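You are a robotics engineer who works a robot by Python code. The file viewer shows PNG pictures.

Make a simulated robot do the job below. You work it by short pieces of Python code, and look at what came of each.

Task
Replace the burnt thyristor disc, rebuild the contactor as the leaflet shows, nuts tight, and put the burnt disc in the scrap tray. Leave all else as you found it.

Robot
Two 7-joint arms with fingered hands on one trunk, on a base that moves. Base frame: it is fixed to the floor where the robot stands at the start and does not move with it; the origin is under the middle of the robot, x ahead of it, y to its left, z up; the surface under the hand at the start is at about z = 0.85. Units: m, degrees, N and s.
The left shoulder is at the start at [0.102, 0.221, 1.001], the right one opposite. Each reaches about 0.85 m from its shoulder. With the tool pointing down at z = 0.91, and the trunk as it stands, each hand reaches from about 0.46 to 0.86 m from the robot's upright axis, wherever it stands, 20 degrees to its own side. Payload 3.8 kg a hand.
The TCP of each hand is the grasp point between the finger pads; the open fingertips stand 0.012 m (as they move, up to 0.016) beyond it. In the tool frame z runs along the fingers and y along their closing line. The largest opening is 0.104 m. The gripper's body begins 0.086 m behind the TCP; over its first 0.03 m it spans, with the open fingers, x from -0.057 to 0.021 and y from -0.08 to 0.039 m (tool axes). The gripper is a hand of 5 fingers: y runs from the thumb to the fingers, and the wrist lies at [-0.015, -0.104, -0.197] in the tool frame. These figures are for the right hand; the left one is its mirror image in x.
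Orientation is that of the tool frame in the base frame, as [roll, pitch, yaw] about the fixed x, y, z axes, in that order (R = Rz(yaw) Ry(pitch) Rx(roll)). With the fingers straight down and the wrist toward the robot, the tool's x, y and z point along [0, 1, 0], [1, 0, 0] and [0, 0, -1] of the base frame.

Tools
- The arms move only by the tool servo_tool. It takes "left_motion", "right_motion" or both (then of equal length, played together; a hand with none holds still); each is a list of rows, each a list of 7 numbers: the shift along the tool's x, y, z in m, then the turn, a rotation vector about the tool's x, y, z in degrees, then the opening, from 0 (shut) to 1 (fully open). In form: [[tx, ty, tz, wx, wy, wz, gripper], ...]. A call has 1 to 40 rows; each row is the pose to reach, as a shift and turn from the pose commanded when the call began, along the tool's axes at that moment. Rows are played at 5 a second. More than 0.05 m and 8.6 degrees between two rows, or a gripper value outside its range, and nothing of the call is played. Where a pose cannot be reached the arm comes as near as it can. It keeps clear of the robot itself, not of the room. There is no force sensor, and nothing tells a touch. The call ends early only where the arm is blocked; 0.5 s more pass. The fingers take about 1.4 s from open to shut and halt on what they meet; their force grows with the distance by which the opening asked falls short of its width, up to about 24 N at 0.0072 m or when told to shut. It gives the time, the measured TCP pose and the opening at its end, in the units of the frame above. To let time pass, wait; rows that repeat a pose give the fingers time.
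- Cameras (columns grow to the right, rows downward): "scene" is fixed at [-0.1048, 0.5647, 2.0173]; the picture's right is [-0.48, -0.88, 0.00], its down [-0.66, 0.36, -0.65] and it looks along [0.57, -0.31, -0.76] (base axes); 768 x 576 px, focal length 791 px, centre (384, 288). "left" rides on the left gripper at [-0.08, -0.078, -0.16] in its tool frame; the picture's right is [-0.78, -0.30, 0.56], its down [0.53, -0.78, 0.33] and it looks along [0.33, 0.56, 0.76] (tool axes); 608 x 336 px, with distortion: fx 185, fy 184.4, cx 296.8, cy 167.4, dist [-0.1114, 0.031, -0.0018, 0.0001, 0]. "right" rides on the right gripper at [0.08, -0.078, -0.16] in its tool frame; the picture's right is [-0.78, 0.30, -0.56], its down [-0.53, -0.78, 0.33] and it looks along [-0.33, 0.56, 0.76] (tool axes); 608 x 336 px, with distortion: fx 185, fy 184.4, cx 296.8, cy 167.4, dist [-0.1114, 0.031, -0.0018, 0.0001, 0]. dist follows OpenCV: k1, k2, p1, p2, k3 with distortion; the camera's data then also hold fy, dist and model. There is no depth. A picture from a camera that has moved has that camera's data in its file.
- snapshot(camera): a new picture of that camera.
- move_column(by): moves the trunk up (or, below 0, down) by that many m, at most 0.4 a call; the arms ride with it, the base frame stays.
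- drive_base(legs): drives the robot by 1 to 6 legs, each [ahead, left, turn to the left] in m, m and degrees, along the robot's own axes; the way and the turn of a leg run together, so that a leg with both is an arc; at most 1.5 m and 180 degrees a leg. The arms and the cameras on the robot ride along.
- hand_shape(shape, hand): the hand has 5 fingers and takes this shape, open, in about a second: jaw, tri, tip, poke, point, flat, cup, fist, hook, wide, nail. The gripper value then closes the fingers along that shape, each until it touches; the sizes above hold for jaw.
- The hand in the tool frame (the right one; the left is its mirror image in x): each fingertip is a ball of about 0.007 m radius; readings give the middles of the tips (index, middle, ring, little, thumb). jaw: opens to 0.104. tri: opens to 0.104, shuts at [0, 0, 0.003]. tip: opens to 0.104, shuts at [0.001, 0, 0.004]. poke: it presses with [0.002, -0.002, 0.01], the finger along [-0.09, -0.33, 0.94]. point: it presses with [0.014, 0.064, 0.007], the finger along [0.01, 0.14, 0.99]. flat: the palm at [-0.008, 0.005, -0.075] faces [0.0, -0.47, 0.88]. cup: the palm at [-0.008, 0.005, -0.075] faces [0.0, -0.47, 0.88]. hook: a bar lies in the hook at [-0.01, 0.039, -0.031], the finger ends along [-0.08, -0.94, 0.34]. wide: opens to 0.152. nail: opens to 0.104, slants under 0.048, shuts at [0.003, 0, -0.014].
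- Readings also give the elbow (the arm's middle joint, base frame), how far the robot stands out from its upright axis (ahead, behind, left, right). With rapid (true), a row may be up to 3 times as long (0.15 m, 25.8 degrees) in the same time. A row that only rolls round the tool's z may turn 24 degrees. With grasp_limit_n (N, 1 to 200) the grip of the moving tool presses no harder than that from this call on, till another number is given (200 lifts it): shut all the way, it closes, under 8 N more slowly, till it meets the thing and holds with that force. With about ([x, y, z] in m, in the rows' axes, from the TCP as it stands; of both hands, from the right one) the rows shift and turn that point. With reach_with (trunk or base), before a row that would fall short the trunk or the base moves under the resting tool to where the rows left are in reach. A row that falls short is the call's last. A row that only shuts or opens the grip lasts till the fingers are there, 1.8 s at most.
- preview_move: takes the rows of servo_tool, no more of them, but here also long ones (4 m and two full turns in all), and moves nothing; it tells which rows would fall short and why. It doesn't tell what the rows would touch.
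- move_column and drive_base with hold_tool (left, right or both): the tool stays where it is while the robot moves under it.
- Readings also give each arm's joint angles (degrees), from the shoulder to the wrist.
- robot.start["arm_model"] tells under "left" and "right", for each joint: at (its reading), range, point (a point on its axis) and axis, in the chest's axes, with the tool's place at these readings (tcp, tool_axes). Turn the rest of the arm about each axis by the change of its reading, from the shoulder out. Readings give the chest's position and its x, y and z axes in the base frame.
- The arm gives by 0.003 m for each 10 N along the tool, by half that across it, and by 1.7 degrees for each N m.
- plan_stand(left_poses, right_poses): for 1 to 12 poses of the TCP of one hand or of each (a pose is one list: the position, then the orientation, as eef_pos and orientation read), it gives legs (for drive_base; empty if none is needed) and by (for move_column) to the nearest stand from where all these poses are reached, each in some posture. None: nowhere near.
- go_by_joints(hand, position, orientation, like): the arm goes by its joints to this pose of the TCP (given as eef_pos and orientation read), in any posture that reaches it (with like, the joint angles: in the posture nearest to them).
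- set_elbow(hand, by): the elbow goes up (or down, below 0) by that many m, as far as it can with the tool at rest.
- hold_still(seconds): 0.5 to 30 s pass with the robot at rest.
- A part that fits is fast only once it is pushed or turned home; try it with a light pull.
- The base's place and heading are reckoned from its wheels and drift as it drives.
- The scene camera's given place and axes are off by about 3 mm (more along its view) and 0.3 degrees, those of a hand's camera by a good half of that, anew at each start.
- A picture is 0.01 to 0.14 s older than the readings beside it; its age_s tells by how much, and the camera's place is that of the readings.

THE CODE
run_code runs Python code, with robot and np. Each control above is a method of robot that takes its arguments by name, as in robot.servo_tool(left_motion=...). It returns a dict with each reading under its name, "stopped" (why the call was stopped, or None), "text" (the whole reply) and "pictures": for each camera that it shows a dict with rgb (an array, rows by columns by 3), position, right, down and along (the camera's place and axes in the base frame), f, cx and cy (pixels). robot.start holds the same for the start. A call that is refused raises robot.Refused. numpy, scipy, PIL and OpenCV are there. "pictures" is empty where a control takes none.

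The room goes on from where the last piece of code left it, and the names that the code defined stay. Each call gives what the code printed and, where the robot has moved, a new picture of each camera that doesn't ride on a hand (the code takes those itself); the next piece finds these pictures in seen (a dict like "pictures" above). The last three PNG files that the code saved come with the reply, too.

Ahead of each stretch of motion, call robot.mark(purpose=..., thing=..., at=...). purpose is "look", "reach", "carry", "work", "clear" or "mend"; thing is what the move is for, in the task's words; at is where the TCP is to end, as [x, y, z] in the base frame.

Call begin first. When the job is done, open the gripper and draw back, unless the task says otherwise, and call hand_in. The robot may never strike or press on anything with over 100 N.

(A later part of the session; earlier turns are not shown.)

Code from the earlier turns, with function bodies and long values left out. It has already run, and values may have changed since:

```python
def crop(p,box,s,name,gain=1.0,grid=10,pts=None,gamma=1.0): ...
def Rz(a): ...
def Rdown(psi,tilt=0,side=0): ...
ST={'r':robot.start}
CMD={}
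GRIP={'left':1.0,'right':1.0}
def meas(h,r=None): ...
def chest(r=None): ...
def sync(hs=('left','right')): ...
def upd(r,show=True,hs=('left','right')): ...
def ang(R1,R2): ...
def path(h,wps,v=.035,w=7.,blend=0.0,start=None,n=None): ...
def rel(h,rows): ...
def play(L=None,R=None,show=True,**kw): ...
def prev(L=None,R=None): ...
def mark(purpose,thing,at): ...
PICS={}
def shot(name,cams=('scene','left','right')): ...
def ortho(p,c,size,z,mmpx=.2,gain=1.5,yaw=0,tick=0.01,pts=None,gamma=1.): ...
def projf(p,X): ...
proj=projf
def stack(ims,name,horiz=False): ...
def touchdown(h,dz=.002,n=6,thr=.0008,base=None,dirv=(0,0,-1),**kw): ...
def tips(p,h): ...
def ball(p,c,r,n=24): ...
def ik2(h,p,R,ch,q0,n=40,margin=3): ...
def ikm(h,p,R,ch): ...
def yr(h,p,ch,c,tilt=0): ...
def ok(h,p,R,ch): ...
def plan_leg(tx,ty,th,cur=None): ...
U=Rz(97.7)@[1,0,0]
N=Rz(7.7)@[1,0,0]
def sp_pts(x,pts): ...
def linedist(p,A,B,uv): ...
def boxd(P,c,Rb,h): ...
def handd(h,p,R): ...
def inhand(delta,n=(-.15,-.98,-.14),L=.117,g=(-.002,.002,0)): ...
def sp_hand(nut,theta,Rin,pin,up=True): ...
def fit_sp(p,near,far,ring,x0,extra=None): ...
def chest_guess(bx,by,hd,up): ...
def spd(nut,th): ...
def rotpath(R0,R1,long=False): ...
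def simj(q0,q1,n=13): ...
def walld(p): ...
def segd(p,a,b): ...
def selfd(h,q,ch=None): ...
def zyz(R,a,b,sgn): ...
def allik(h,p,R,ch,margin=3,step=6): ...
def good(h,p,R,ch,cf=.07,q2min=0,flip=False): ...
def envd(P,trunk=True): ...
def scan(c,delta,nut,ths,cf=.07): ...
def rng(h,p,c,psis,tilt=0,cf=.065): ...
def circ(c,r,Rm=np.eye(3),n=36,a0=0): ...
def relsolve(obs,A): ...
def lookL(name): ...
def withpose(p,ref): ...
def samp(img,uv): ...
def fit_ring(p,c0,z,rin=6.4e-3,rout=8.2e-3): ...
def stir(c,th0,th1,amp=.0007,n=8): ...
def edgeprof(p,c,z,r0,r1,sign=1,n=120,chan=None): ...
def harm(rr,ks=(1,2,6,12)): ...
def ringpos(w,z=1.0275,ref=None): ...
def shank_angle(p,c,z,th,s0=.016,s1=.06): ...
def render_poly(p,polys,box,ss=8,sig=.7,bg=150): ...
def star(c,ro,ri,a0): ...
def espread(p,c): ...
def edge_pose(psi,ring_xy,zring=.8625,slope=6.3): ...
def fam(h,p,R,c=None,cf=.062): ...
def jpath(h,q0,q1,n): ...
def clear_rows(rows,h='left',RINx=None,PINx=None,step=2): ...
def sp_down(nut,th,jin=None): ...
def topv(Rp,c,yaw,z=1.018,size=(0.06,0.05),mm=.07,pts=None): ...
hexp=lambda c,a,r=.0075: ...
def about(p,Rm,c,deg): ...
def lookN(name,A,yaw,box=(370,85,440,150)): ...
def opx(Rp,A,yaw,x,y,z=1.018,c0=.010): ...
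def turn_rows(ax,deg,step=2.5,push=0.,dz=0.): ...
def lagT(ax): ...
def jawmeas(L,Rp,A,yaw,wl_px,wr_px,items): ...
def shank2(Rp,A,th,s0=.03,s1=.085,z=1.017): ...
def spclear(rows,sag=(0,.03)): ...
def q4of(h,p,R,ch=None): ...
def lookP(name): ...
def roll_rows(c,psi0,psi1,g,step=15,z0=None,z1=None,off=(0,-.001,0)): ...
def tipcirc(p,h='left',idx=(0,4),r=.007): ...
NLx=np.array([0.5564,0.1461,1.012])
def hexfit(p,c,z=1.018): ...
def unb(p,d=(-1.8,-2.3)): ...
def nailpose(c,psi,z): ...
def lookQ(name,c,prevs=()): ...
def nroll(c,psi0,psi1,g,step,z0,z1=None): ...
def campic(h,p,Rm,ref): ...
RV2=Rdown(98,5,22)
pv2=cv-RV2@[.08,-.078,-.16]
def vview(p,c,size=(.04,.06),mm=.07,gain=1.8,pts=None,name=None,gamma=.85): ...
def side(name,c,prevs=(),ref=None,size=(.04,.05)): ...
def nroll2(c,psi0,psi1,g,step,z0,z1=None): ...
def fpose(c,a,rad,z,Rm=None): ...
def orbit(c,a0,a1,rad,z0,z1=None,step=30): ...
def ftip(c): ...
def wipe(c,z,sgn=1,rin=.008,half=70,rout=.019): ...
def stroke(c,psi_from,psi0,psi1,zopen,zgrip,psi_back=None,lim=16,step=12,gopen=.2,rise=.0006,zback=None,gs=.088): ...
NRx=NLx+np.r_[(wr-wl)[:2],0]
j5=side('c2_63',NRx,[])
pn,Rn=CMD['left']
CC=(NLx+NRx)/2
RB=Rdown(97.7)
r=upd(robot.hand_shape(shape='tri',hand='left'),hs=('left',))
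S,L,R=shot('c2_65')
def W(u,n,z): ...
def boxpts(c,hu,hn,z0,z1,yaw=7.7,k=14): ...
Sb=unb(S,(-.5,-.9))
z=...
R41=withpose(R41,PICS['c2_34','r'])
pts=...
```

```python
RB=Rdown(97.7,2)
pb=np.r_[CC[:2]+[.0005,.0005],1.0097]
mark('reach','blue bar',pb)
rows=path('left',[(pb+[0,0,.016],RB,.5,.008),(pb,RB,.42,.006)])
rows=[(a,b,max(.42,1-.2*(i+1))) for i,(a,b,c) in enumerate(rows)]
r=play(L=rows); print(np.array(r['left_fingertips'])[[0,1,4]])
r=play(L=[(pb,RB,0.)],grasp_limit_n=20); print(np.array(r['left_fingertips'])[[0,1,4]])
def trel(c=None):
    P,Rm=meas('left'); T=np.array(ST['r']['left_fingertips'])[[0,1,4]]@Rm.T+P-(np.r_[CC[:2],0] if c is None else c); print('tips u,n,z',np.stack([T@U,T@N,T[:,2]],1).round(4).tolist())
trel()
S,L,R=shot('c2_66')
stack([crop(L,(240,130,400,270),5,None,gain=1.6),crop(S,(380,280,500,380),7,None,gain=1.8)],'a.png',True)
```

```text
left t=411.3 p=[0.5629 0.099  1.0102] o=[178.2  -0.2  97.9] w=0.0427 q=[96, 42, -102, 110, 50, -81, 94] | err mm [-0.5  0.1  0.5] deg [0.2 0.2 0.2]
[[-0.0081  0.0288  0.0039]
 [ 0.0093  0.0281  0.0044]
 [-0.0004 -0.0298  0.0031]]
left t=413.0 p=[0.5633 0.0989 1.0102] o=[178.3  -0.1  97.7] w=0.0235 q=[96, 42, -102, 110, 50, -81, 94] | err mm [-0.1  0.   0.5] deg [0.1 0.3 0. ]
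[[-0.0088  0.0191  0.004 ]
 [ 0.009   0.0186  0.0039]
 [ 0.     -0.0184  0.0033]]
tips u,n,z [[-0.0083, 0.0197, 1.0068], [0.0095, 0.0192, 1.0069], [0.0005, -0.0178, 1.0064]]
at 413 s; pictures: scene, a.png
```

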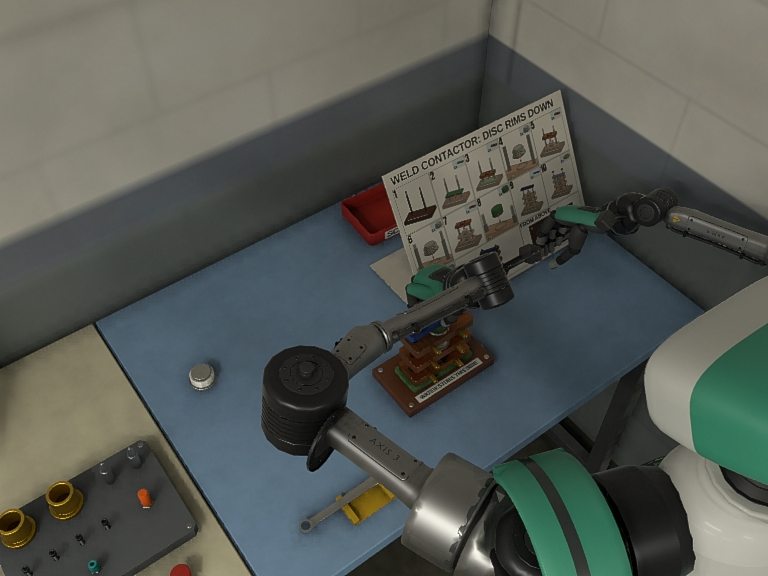

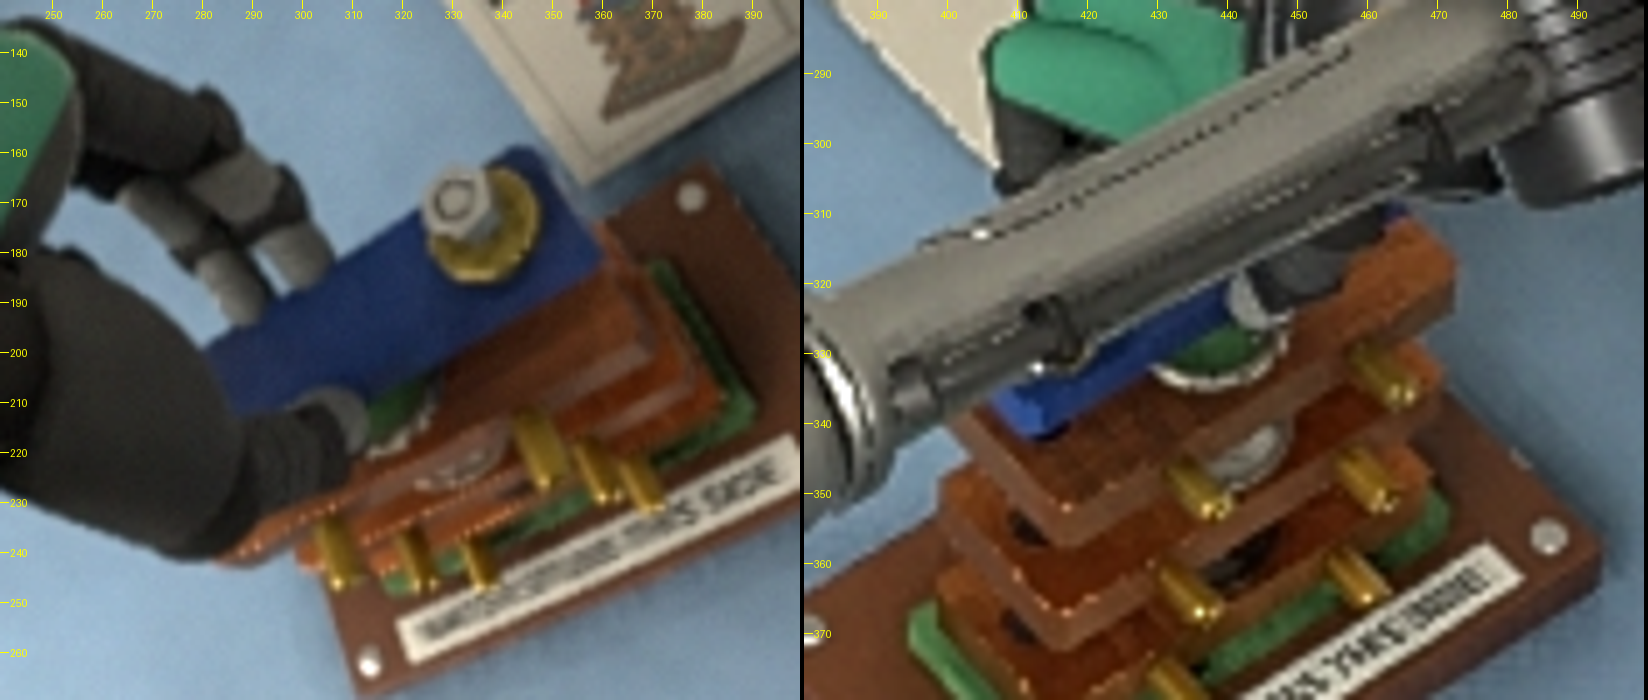

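```python
pv4=pv2+[0.004,-.012,-.003]
rr=path('right',[(pv4,RV2,.15)],v=.022)
rl=path('left',[(pb+[0,0,.009],RB,0.,.002)],n=len(rr))
mark('carry','blue bar with washers and nuts',pb+[0,0,.045])
r=play(L=rl,R=rr); trel()
S,L,R=shot('c2_67'); RREF=R
crop(R,(0,20,240,200),6,'a.png',gain=1.7,grid=20); crop(L,(240,130,400,270),6,'b.png',gain=1.6)
```

```text
left t=414.7 p=[0.5631 0.1003 1.0165] o=[178.2  -0.2  97.9] w=0.0229 q=[96, 42, -101, 110, 50, -81, 93] | err mm [-0.3  1.4 -2.2] deg [0.2 0.2 0.2]
right t=414.7 p=[ 0.6085 -0.0863  0.9569] o=[174.6 -21.9 100.2] w=0.0161 q=[77, 35, -88, 78, -101, 33, -150] | err mm [0.2 1.8 0.7] deg [-0.  -0.   0.2]
tips u,n,z [[-0.0068, 0.0197, 1.0131], [0.011, 0.0191, 1.0132], [0.0018, -0.0178, 1.0126]]
at 415 s; pictures: scene, a.png, b.png
```

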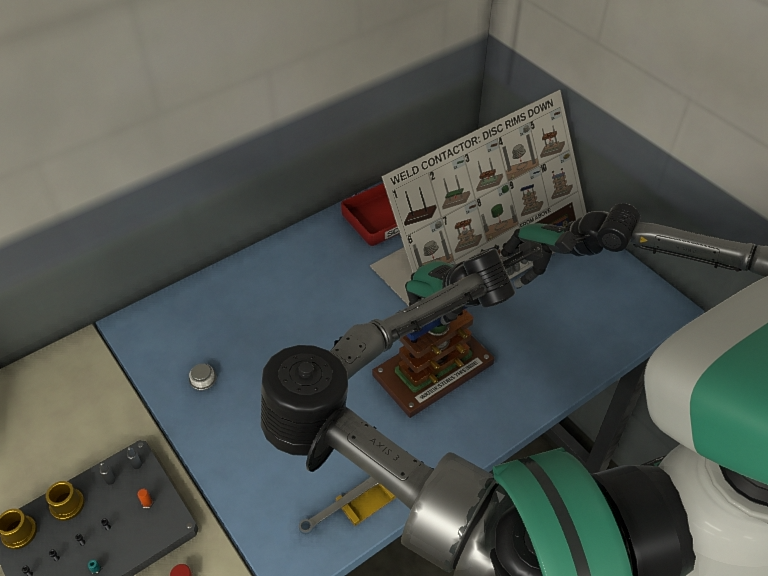

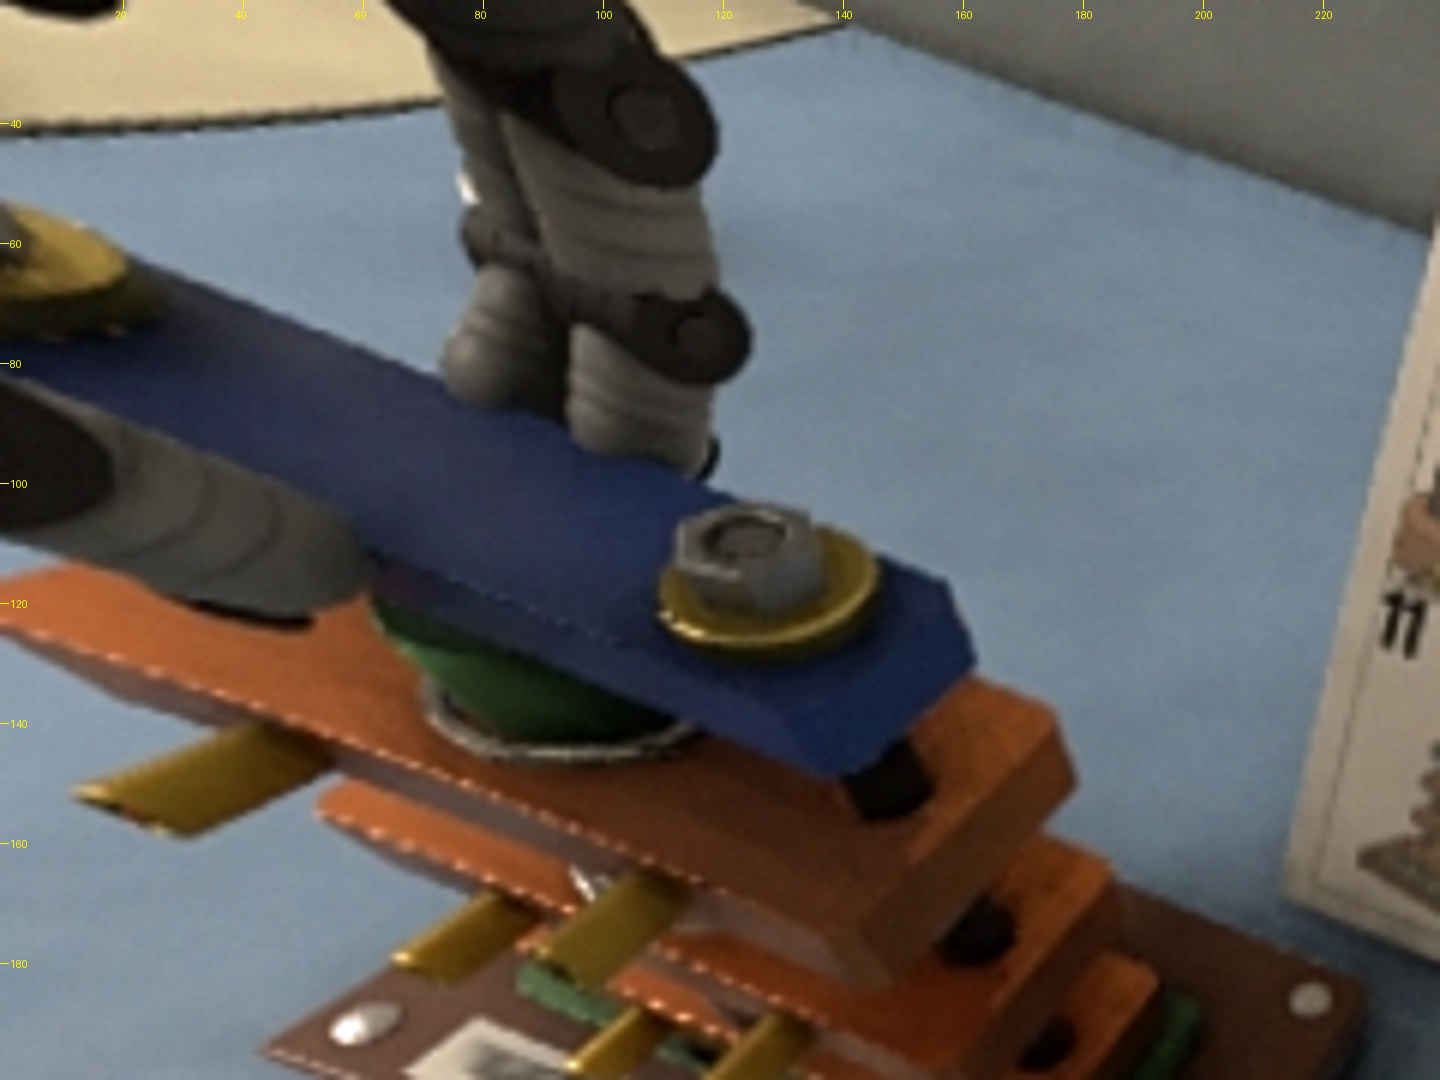

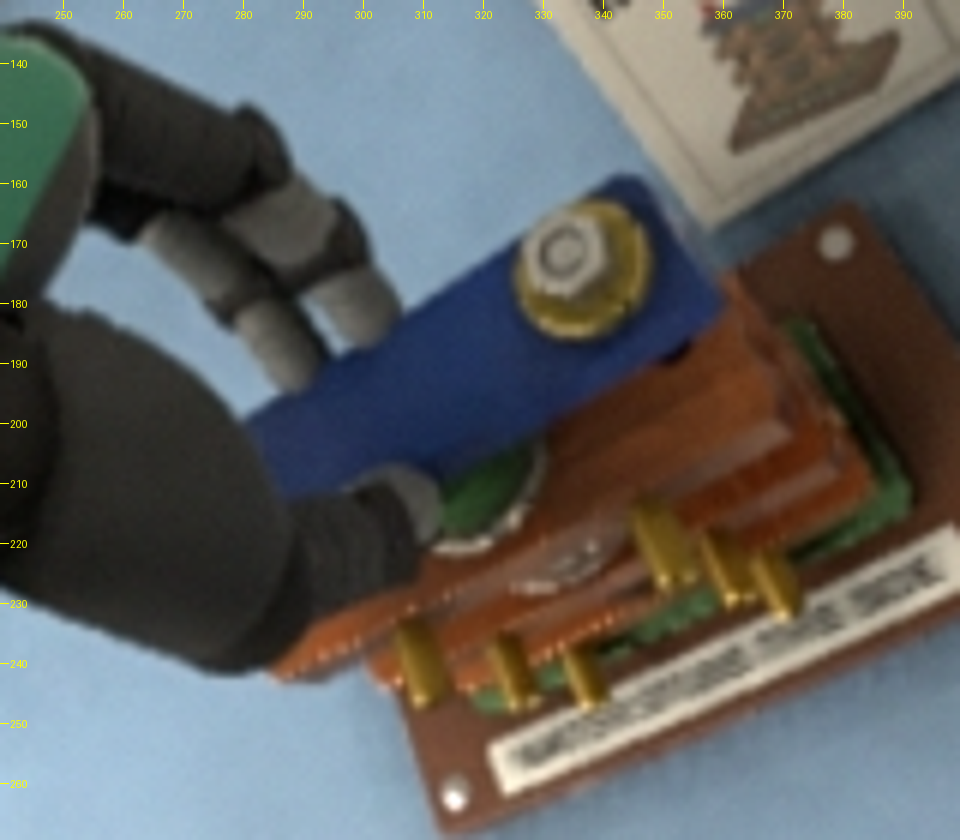

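```python
r=play(L=path('left',[(pb+[0,0,.018],RB,0.,.0025)])); trel()
S,L,R=shot('c2_68'); im1=crop(L,(290,130,400,240),6,None,gain=1.6); im2=crop(R,(0,20,200,160),5,None,gain=1.7,grid=20)
stack([im1,im2],'a.png',True)
```

```text
left t=415.9 p=[0.5631 0.0986 1.0246] o=[178.2  -0.2  97.9] w=0.0229 q=[97, 42, -100, 110, 51, -82, 93] | err mm [-0.3 -0.3 -3.1] deg [0.2 0.2 0.2]
tips u,n,z [[-0.0085, 0.0195, 1.0212], [0.0093, 0.0189, 1.0213], [0.0001, -0.0181, 1.0207]]
at 416 s; pictures: scene, a.png
```

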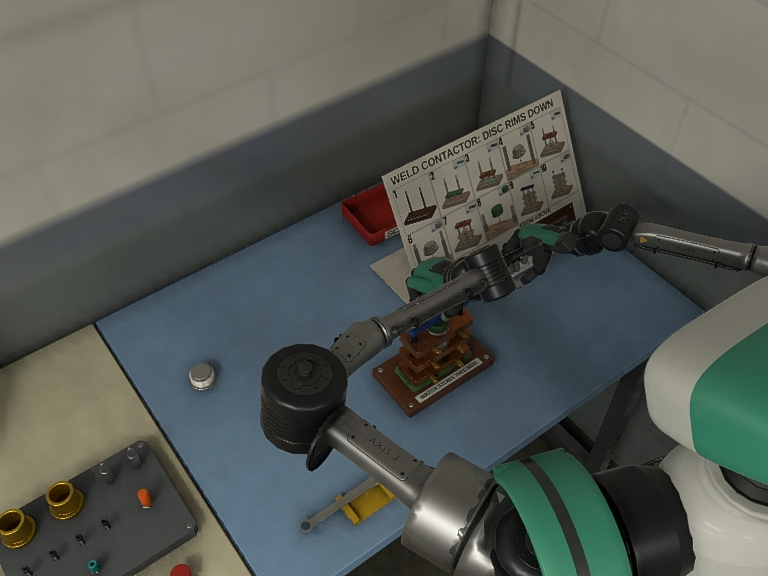

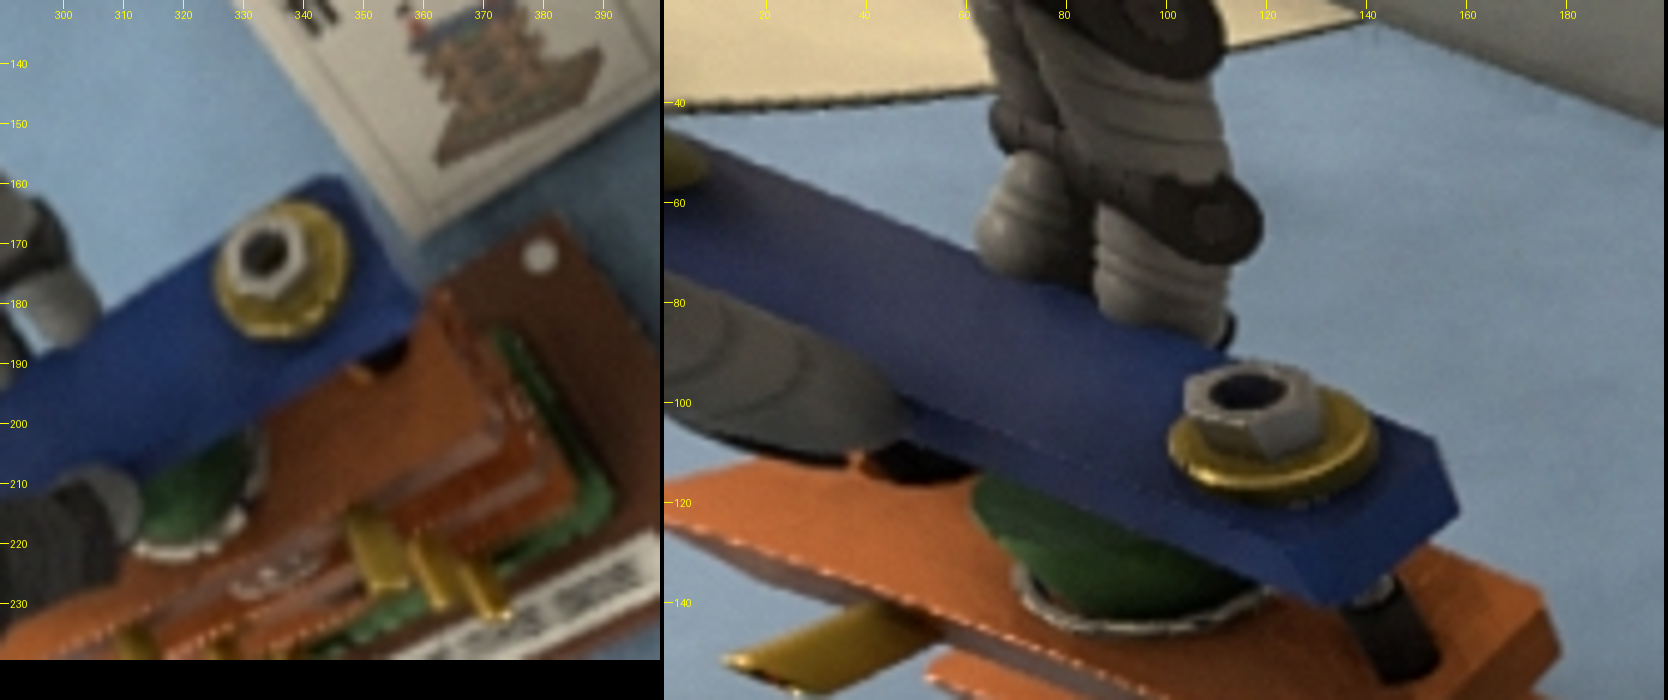

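```python
PB=W(.19,.145,0.8635); print(PB)
rows=path('left',[(pb+[0,0,.046],RB,0.,.008),(W(.05,.05,1.058),RB,0.,.02),(W(.17,.135,1.0),RB,0.,.03),(PB+[0,0,.05],RB,0.,.03),(PB+[0,0,.012],RB,0.,.015)],blend=.8)
t=prev(L=rows); print(len(rows),t[:100]); clear_rows(rows)
mark('carry','blue bar with washers and nuts',PB)
r=play(L=rows); trel()
S,L,R=shot('c2_69'); stack([crop(L,(240,130,400,270),5,None,gain=1.6),crop(S,(240,270,360,370),7,None,gain=1.8)],'a.png',True)
```

```text
[0.6811 0.3061 0.8635]
19 every row is in reach
left fingertips at the last pose, as now bent (base frame): [[0.701, 0.3, 0.87
3 15 23 32 53 86 107 74 35 13
left t=420.2 p=[0.6789 0.3077 0.8727] o=[178.    0.1  97.8] w=0.0224 q=[82, 56, -107, 82, 45, -43, 74] | err mm [-2.2  1.6 -2.8] deg [-0.1 -0.   0.1]
tips u,n,z [[0.1831, 0.1622, 0.8694], [0.2009, 0.1617, 0.8694], [0.1932, 0.1246, 0.869]]
at 420 s; pictures: scene, a.png
```

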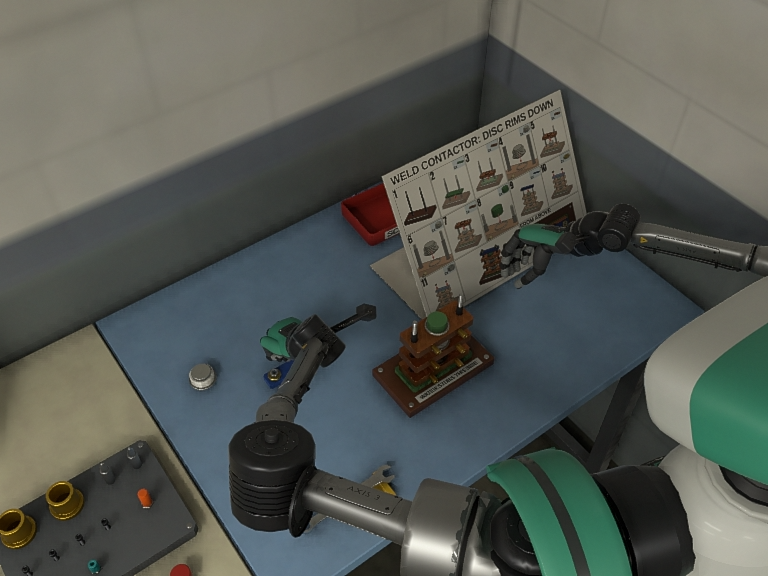

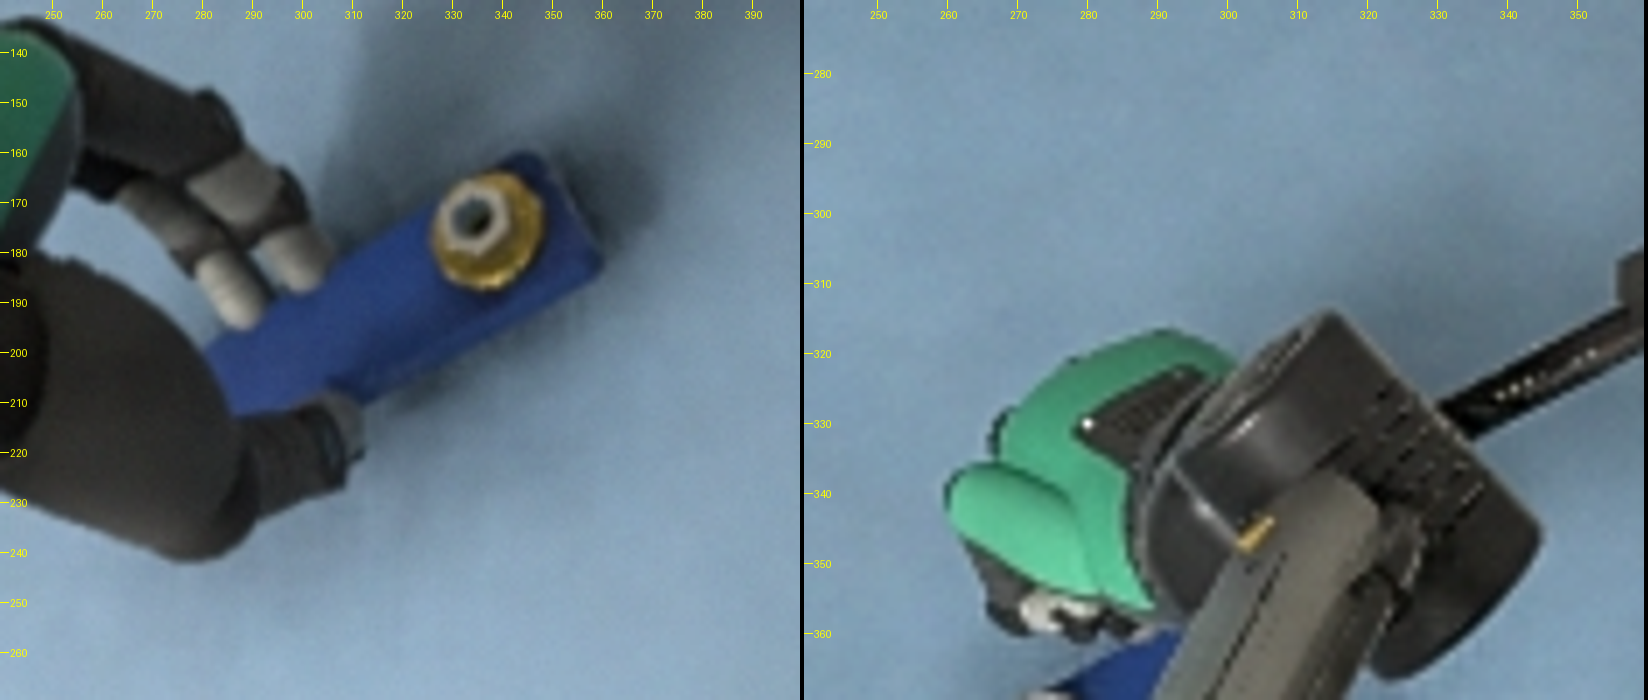

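```python
r=play(L=path('left',[(PB+[0,0,.004],RB,0.,.004),(PB,RB,0.,.002)])); trel()
S,L,R=shot('c2_70'); im1=crop(L,(240,130,400,270),5,None,gain=1.6)
BARG=(PB.copy(),RB.copy(),meas('left')[0].copy())
mark('clear','blue bar with washers and nuts',PB+[0,0,.06])
r=play(L=[(PB,RB,.27),(PB,RB,.36),(PB+[0,0,.008],RB,.42),(PB+[0,0,.03],RB,.5)])
S,L,R=shot('c2_71'); stack([im1,crop(L,(240,130,400,270),5,None,gain=1.6)],'a.png',True)
crop(S,(230,280,510,420),5,'b.png',gain=1.7); crop(R,(0,20,240,240),5,'c.png',gain=1.7,grid=20)
```

```text
left t=421.3 p=[0.6804 0.3055 0.8642] o=[178.    0.   97.9] w=0.0226 q=[81, 54, -107, 80, 45, -42, 74] | err mm [-0.7 -0.6  0.7] deg [-0.  -0.   0.2]
tips u,n,z [[0.1808, 0.1635, 0.8609], [0.1986, 0.1629, 0.861], [0.1907, 0.1258, 0.8605]]
left t=423.2 p=[0.6809 0.3066 0.8924] o=[178.    0.   97.9] w=0.0515 q=[84, 57, -106, 83, 47, -46, 72] | err mm [-0.2  0.5 -1.1] deg [ 0.  -0.   0.2]
at 423 s; pictures: scene, a.png, b.png, c.png
```

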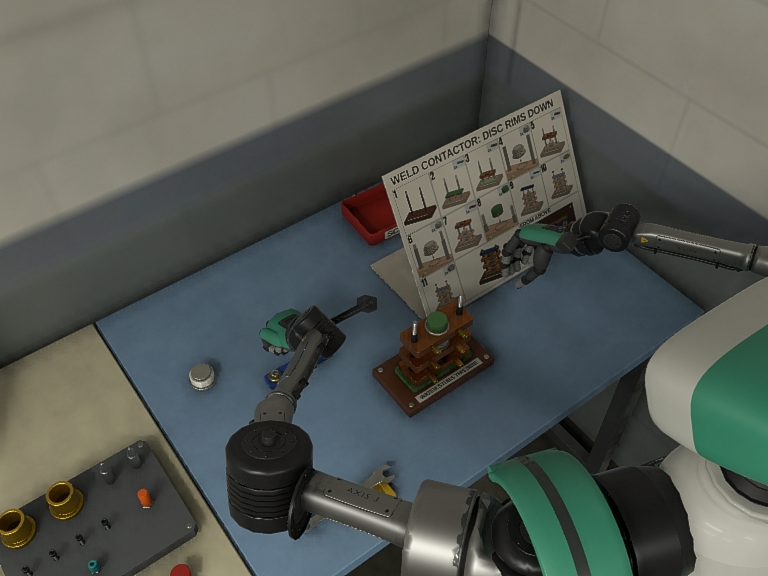

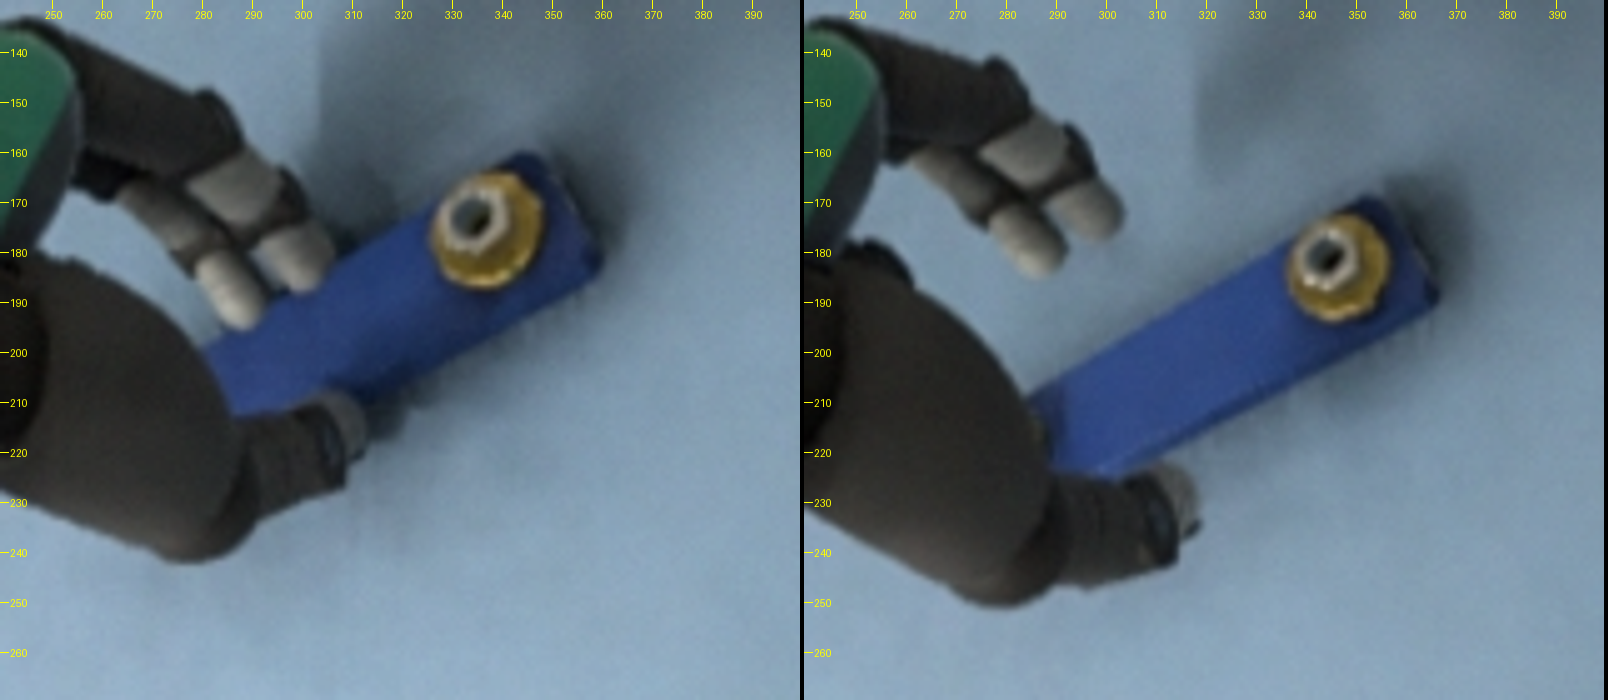

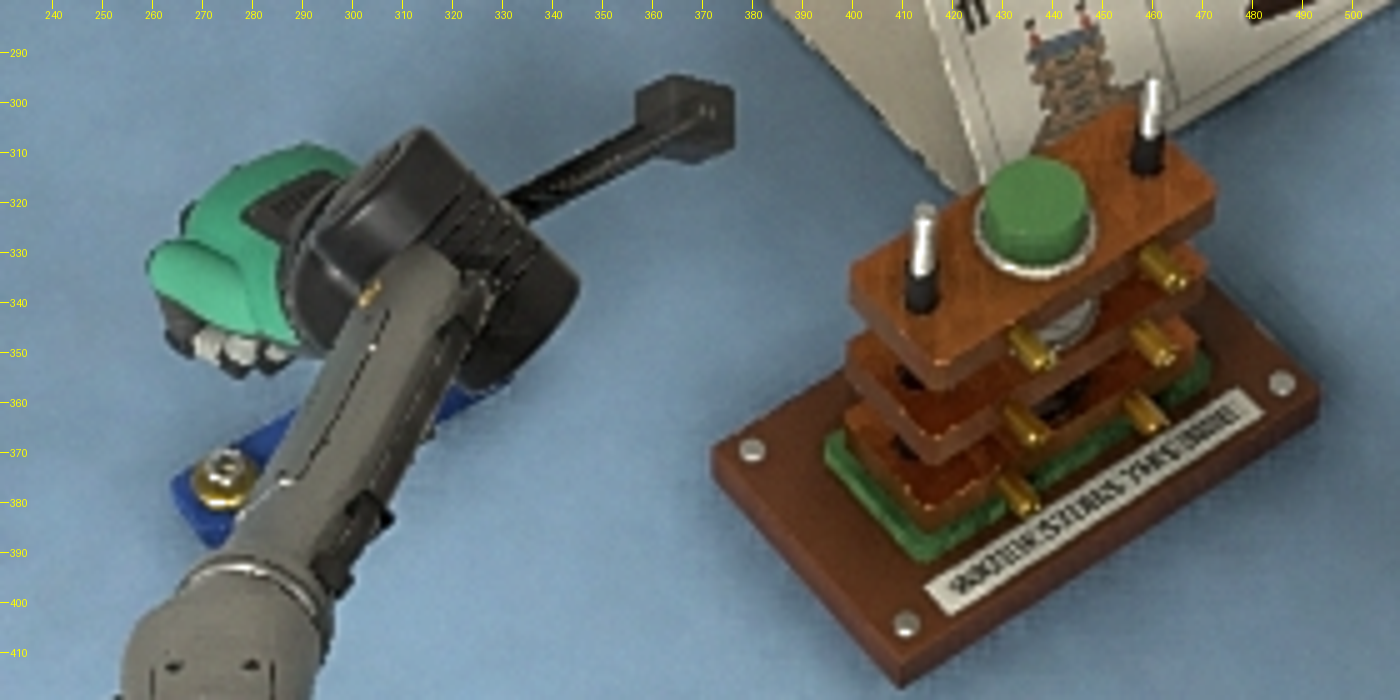

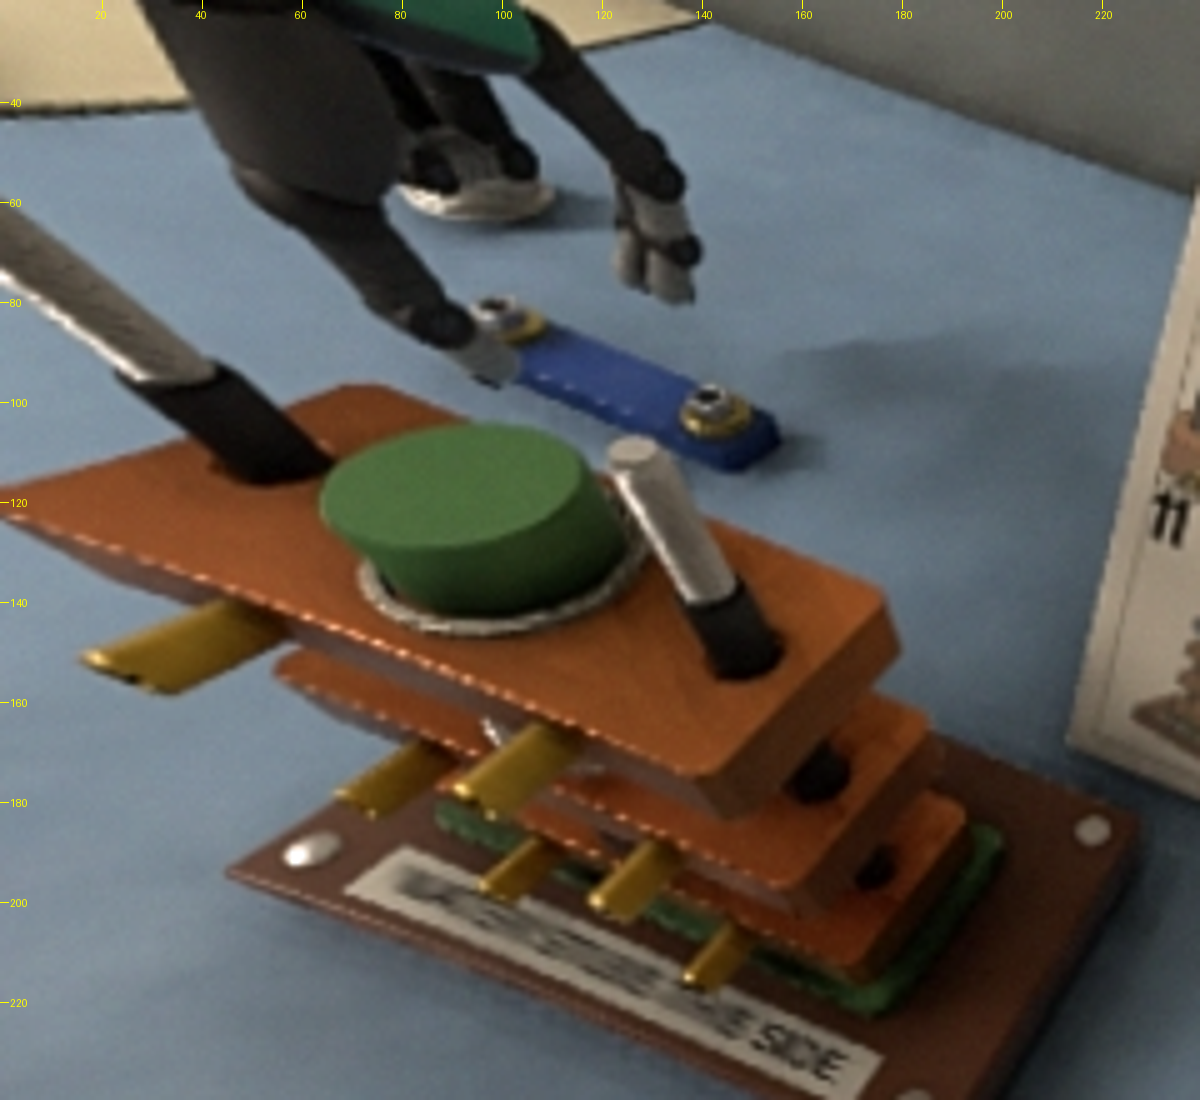

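```python
RT=Rdown(97.7,1,8)
pt=W(0,0,0.9745)-RT@[0,0,.004]+[0,0,-.004]; print(pt)
mark('reach','top copper block with the green puck',pt)
p,Rm=CMD['left']
rows=path('left',[(W(.14,.12,0.98),RB,.6),(W(.04,.03,1.052),RT,.66),(pt+[0,0,.055],RT,.66,.025),(pt+[0,0,.014],RT,.64,.015)],v=.045,blend=.6)
t=prev(L=rows); print(len(rows),t[:100])
r=play(L=rows); trel()
S,L,R=shot('c2_72'); crop(R,(0,0,240,200),5,'a.png',gain=1.7,grid=20); stack([crop(L,(240,130,400,270),5,None,gain=1.6),crop(S,(380,270,500,370),7,None,gain=1.8)],'b.png',True)
```

```text
[0.5629 0.0978 0.9745]
12 every row is in reach
left fingertips at the last pose, as now bent (base frame): [[0.596, 0.094, 0.
left t=426.0 p=[0.5651 0.0969 0.9877] o=[179.1  -8.1  97.5] w=0.0662 q=[94, 36, -103, 104, 50, -85, 91] | err mm [ 2.2 -0.9 -0.8] deg [ 0.1  0.1 -0.3]
tips u,n,z [[-0.0104, 0.0419, 0.983], [0.0062, 0.0433, 0.9853], [-0.001, -0.0401, 0.9843]]
at 426 s; pictures: scene, a.png, b.png
```

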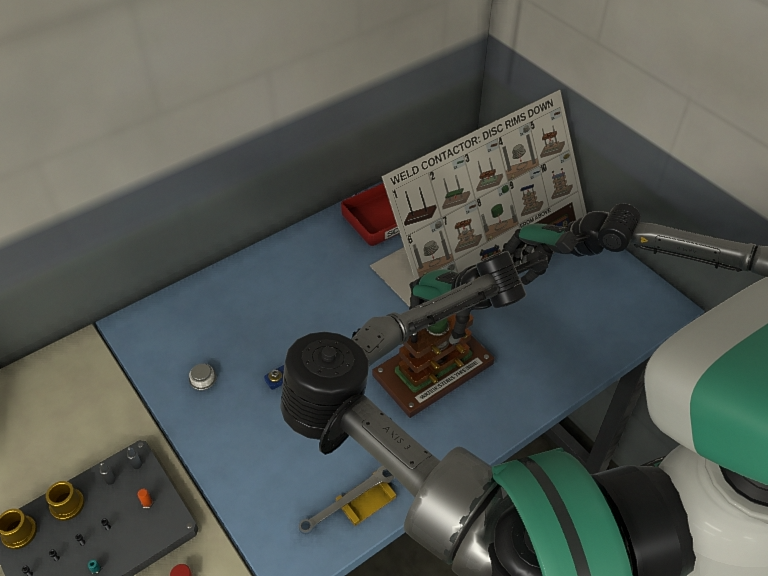

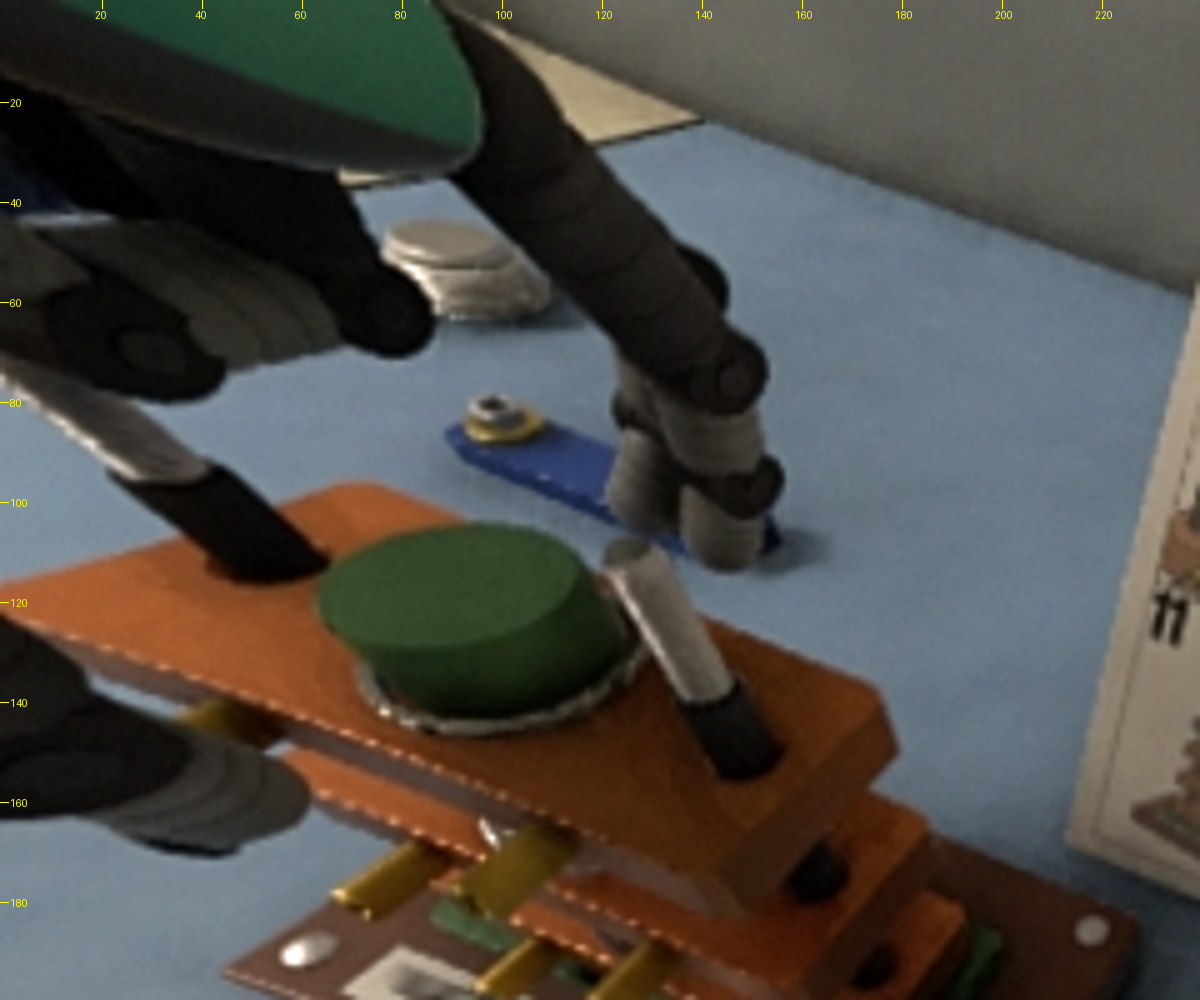

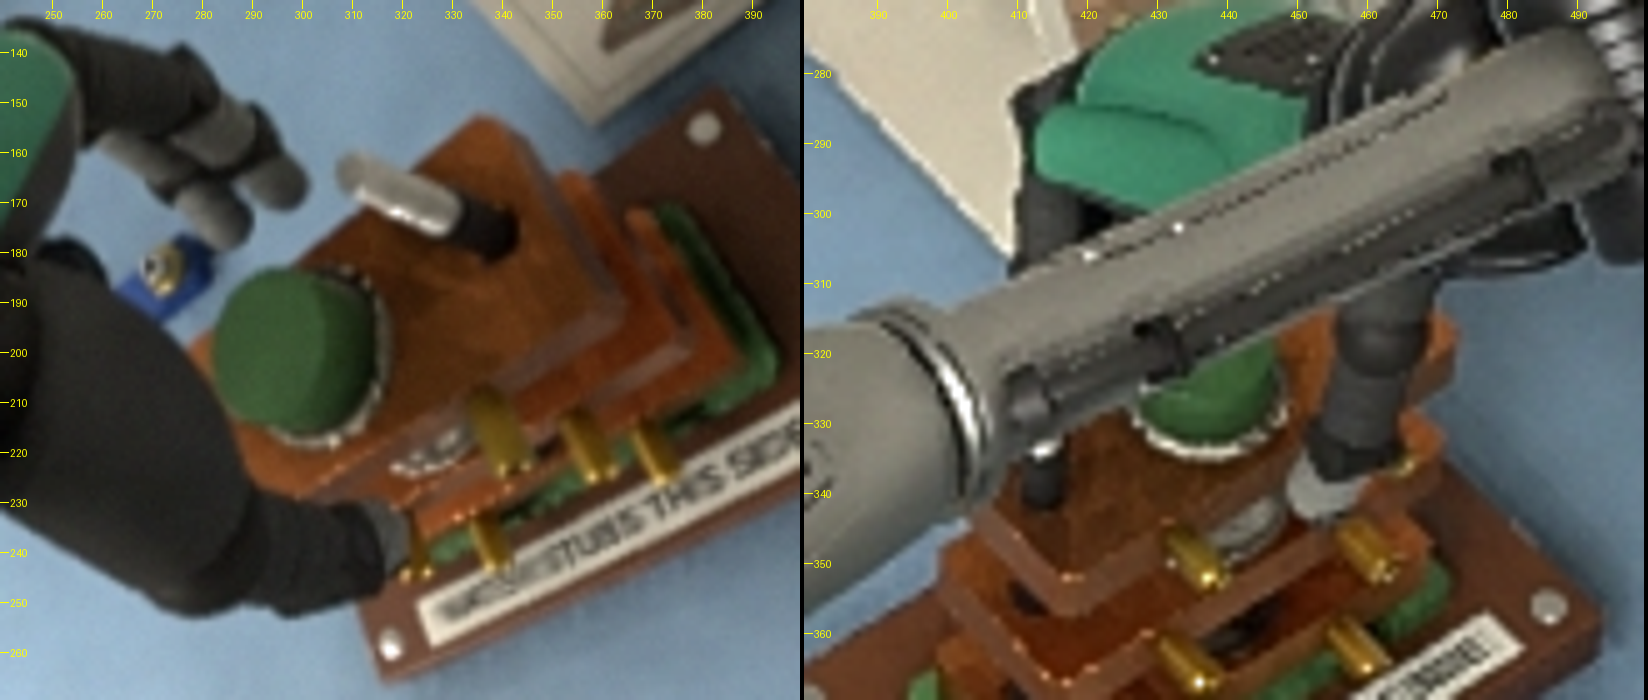

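```python
pt=pt+[-.0005,.001,0]
r=play(L=path('left',[(pt,RT,.6,.006)])); trel()
r=play(L=[(pt,RT,0.)],grasp_limit_n=200); trel()
S,L,R=shot('c2_73'); im1=crop(L,(260,130,400,270),5,None,gain=1.6); im3=crop(R,(0,60,200,220),4,None,gain=1.7,grid=20)
mark('carry','top copper block with the green puck',pt+[0,0,.08])
r=play(L=path('left',[(pt+[0,0,.014],RT,0.,.005)])); trel()
S,L,R=shot('c2_74'); stack([im1,crop(L,(260,130,400,270),5,None,gain=1.6)],'a.png',True); stack([im3,crop(R,(0,60,200,220),4,None,gain=1.7,grid=20)],'b.png',True)
```

```text
left t=427.3 p=[0.5625 0.0976 0.9738] o=[179.   -8.   97.5] w=0.0619 q=[94, 35, -105, 103, 49, -84, 92] | err mm [ 0.1 -1.2 -0.7] deg [-0.   0.  -0.3]
tips u,n,z [[-0.0089, 0.0388, 0.9688], [0.008, 0.0385, 0.9717], [-0.0005, -0.0402, 0.9694]]
left t=428.8 p=[0.5626 0.0979 0.9734] o=[179.1  -8.1  97.4] w=0.0433 q=[94, 35, -105, 103, 49, -84, 92] | err mm [ 0.2 -0.9 -1.1] deg [ 0.1  0.1 -0.4]
tips u,n,z [[-0.0082, 0.0303, 0.9692], [0.0093, 0.03, 0.9712], [-0.0009, -0.0294, 0.9697]]
left t=429.9 p=[0.5623 0.0985 0.9845] o=[179.4  -8.3  97.5] w=0.0409 q=[94, 36, -104, 104, 50, -85, 91] | err mm [-0.1 -0.3 -4. ] deg [ 0.2  0.4 -0.3]
tips u,n,z [[-0.009, 0.0299, 0.9797], [0.0079, 0.0296, 0.9814], [-0.0003, -0.0292, 0.9816]]
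at 430 s; pictures: scene, a.png, b.png
```

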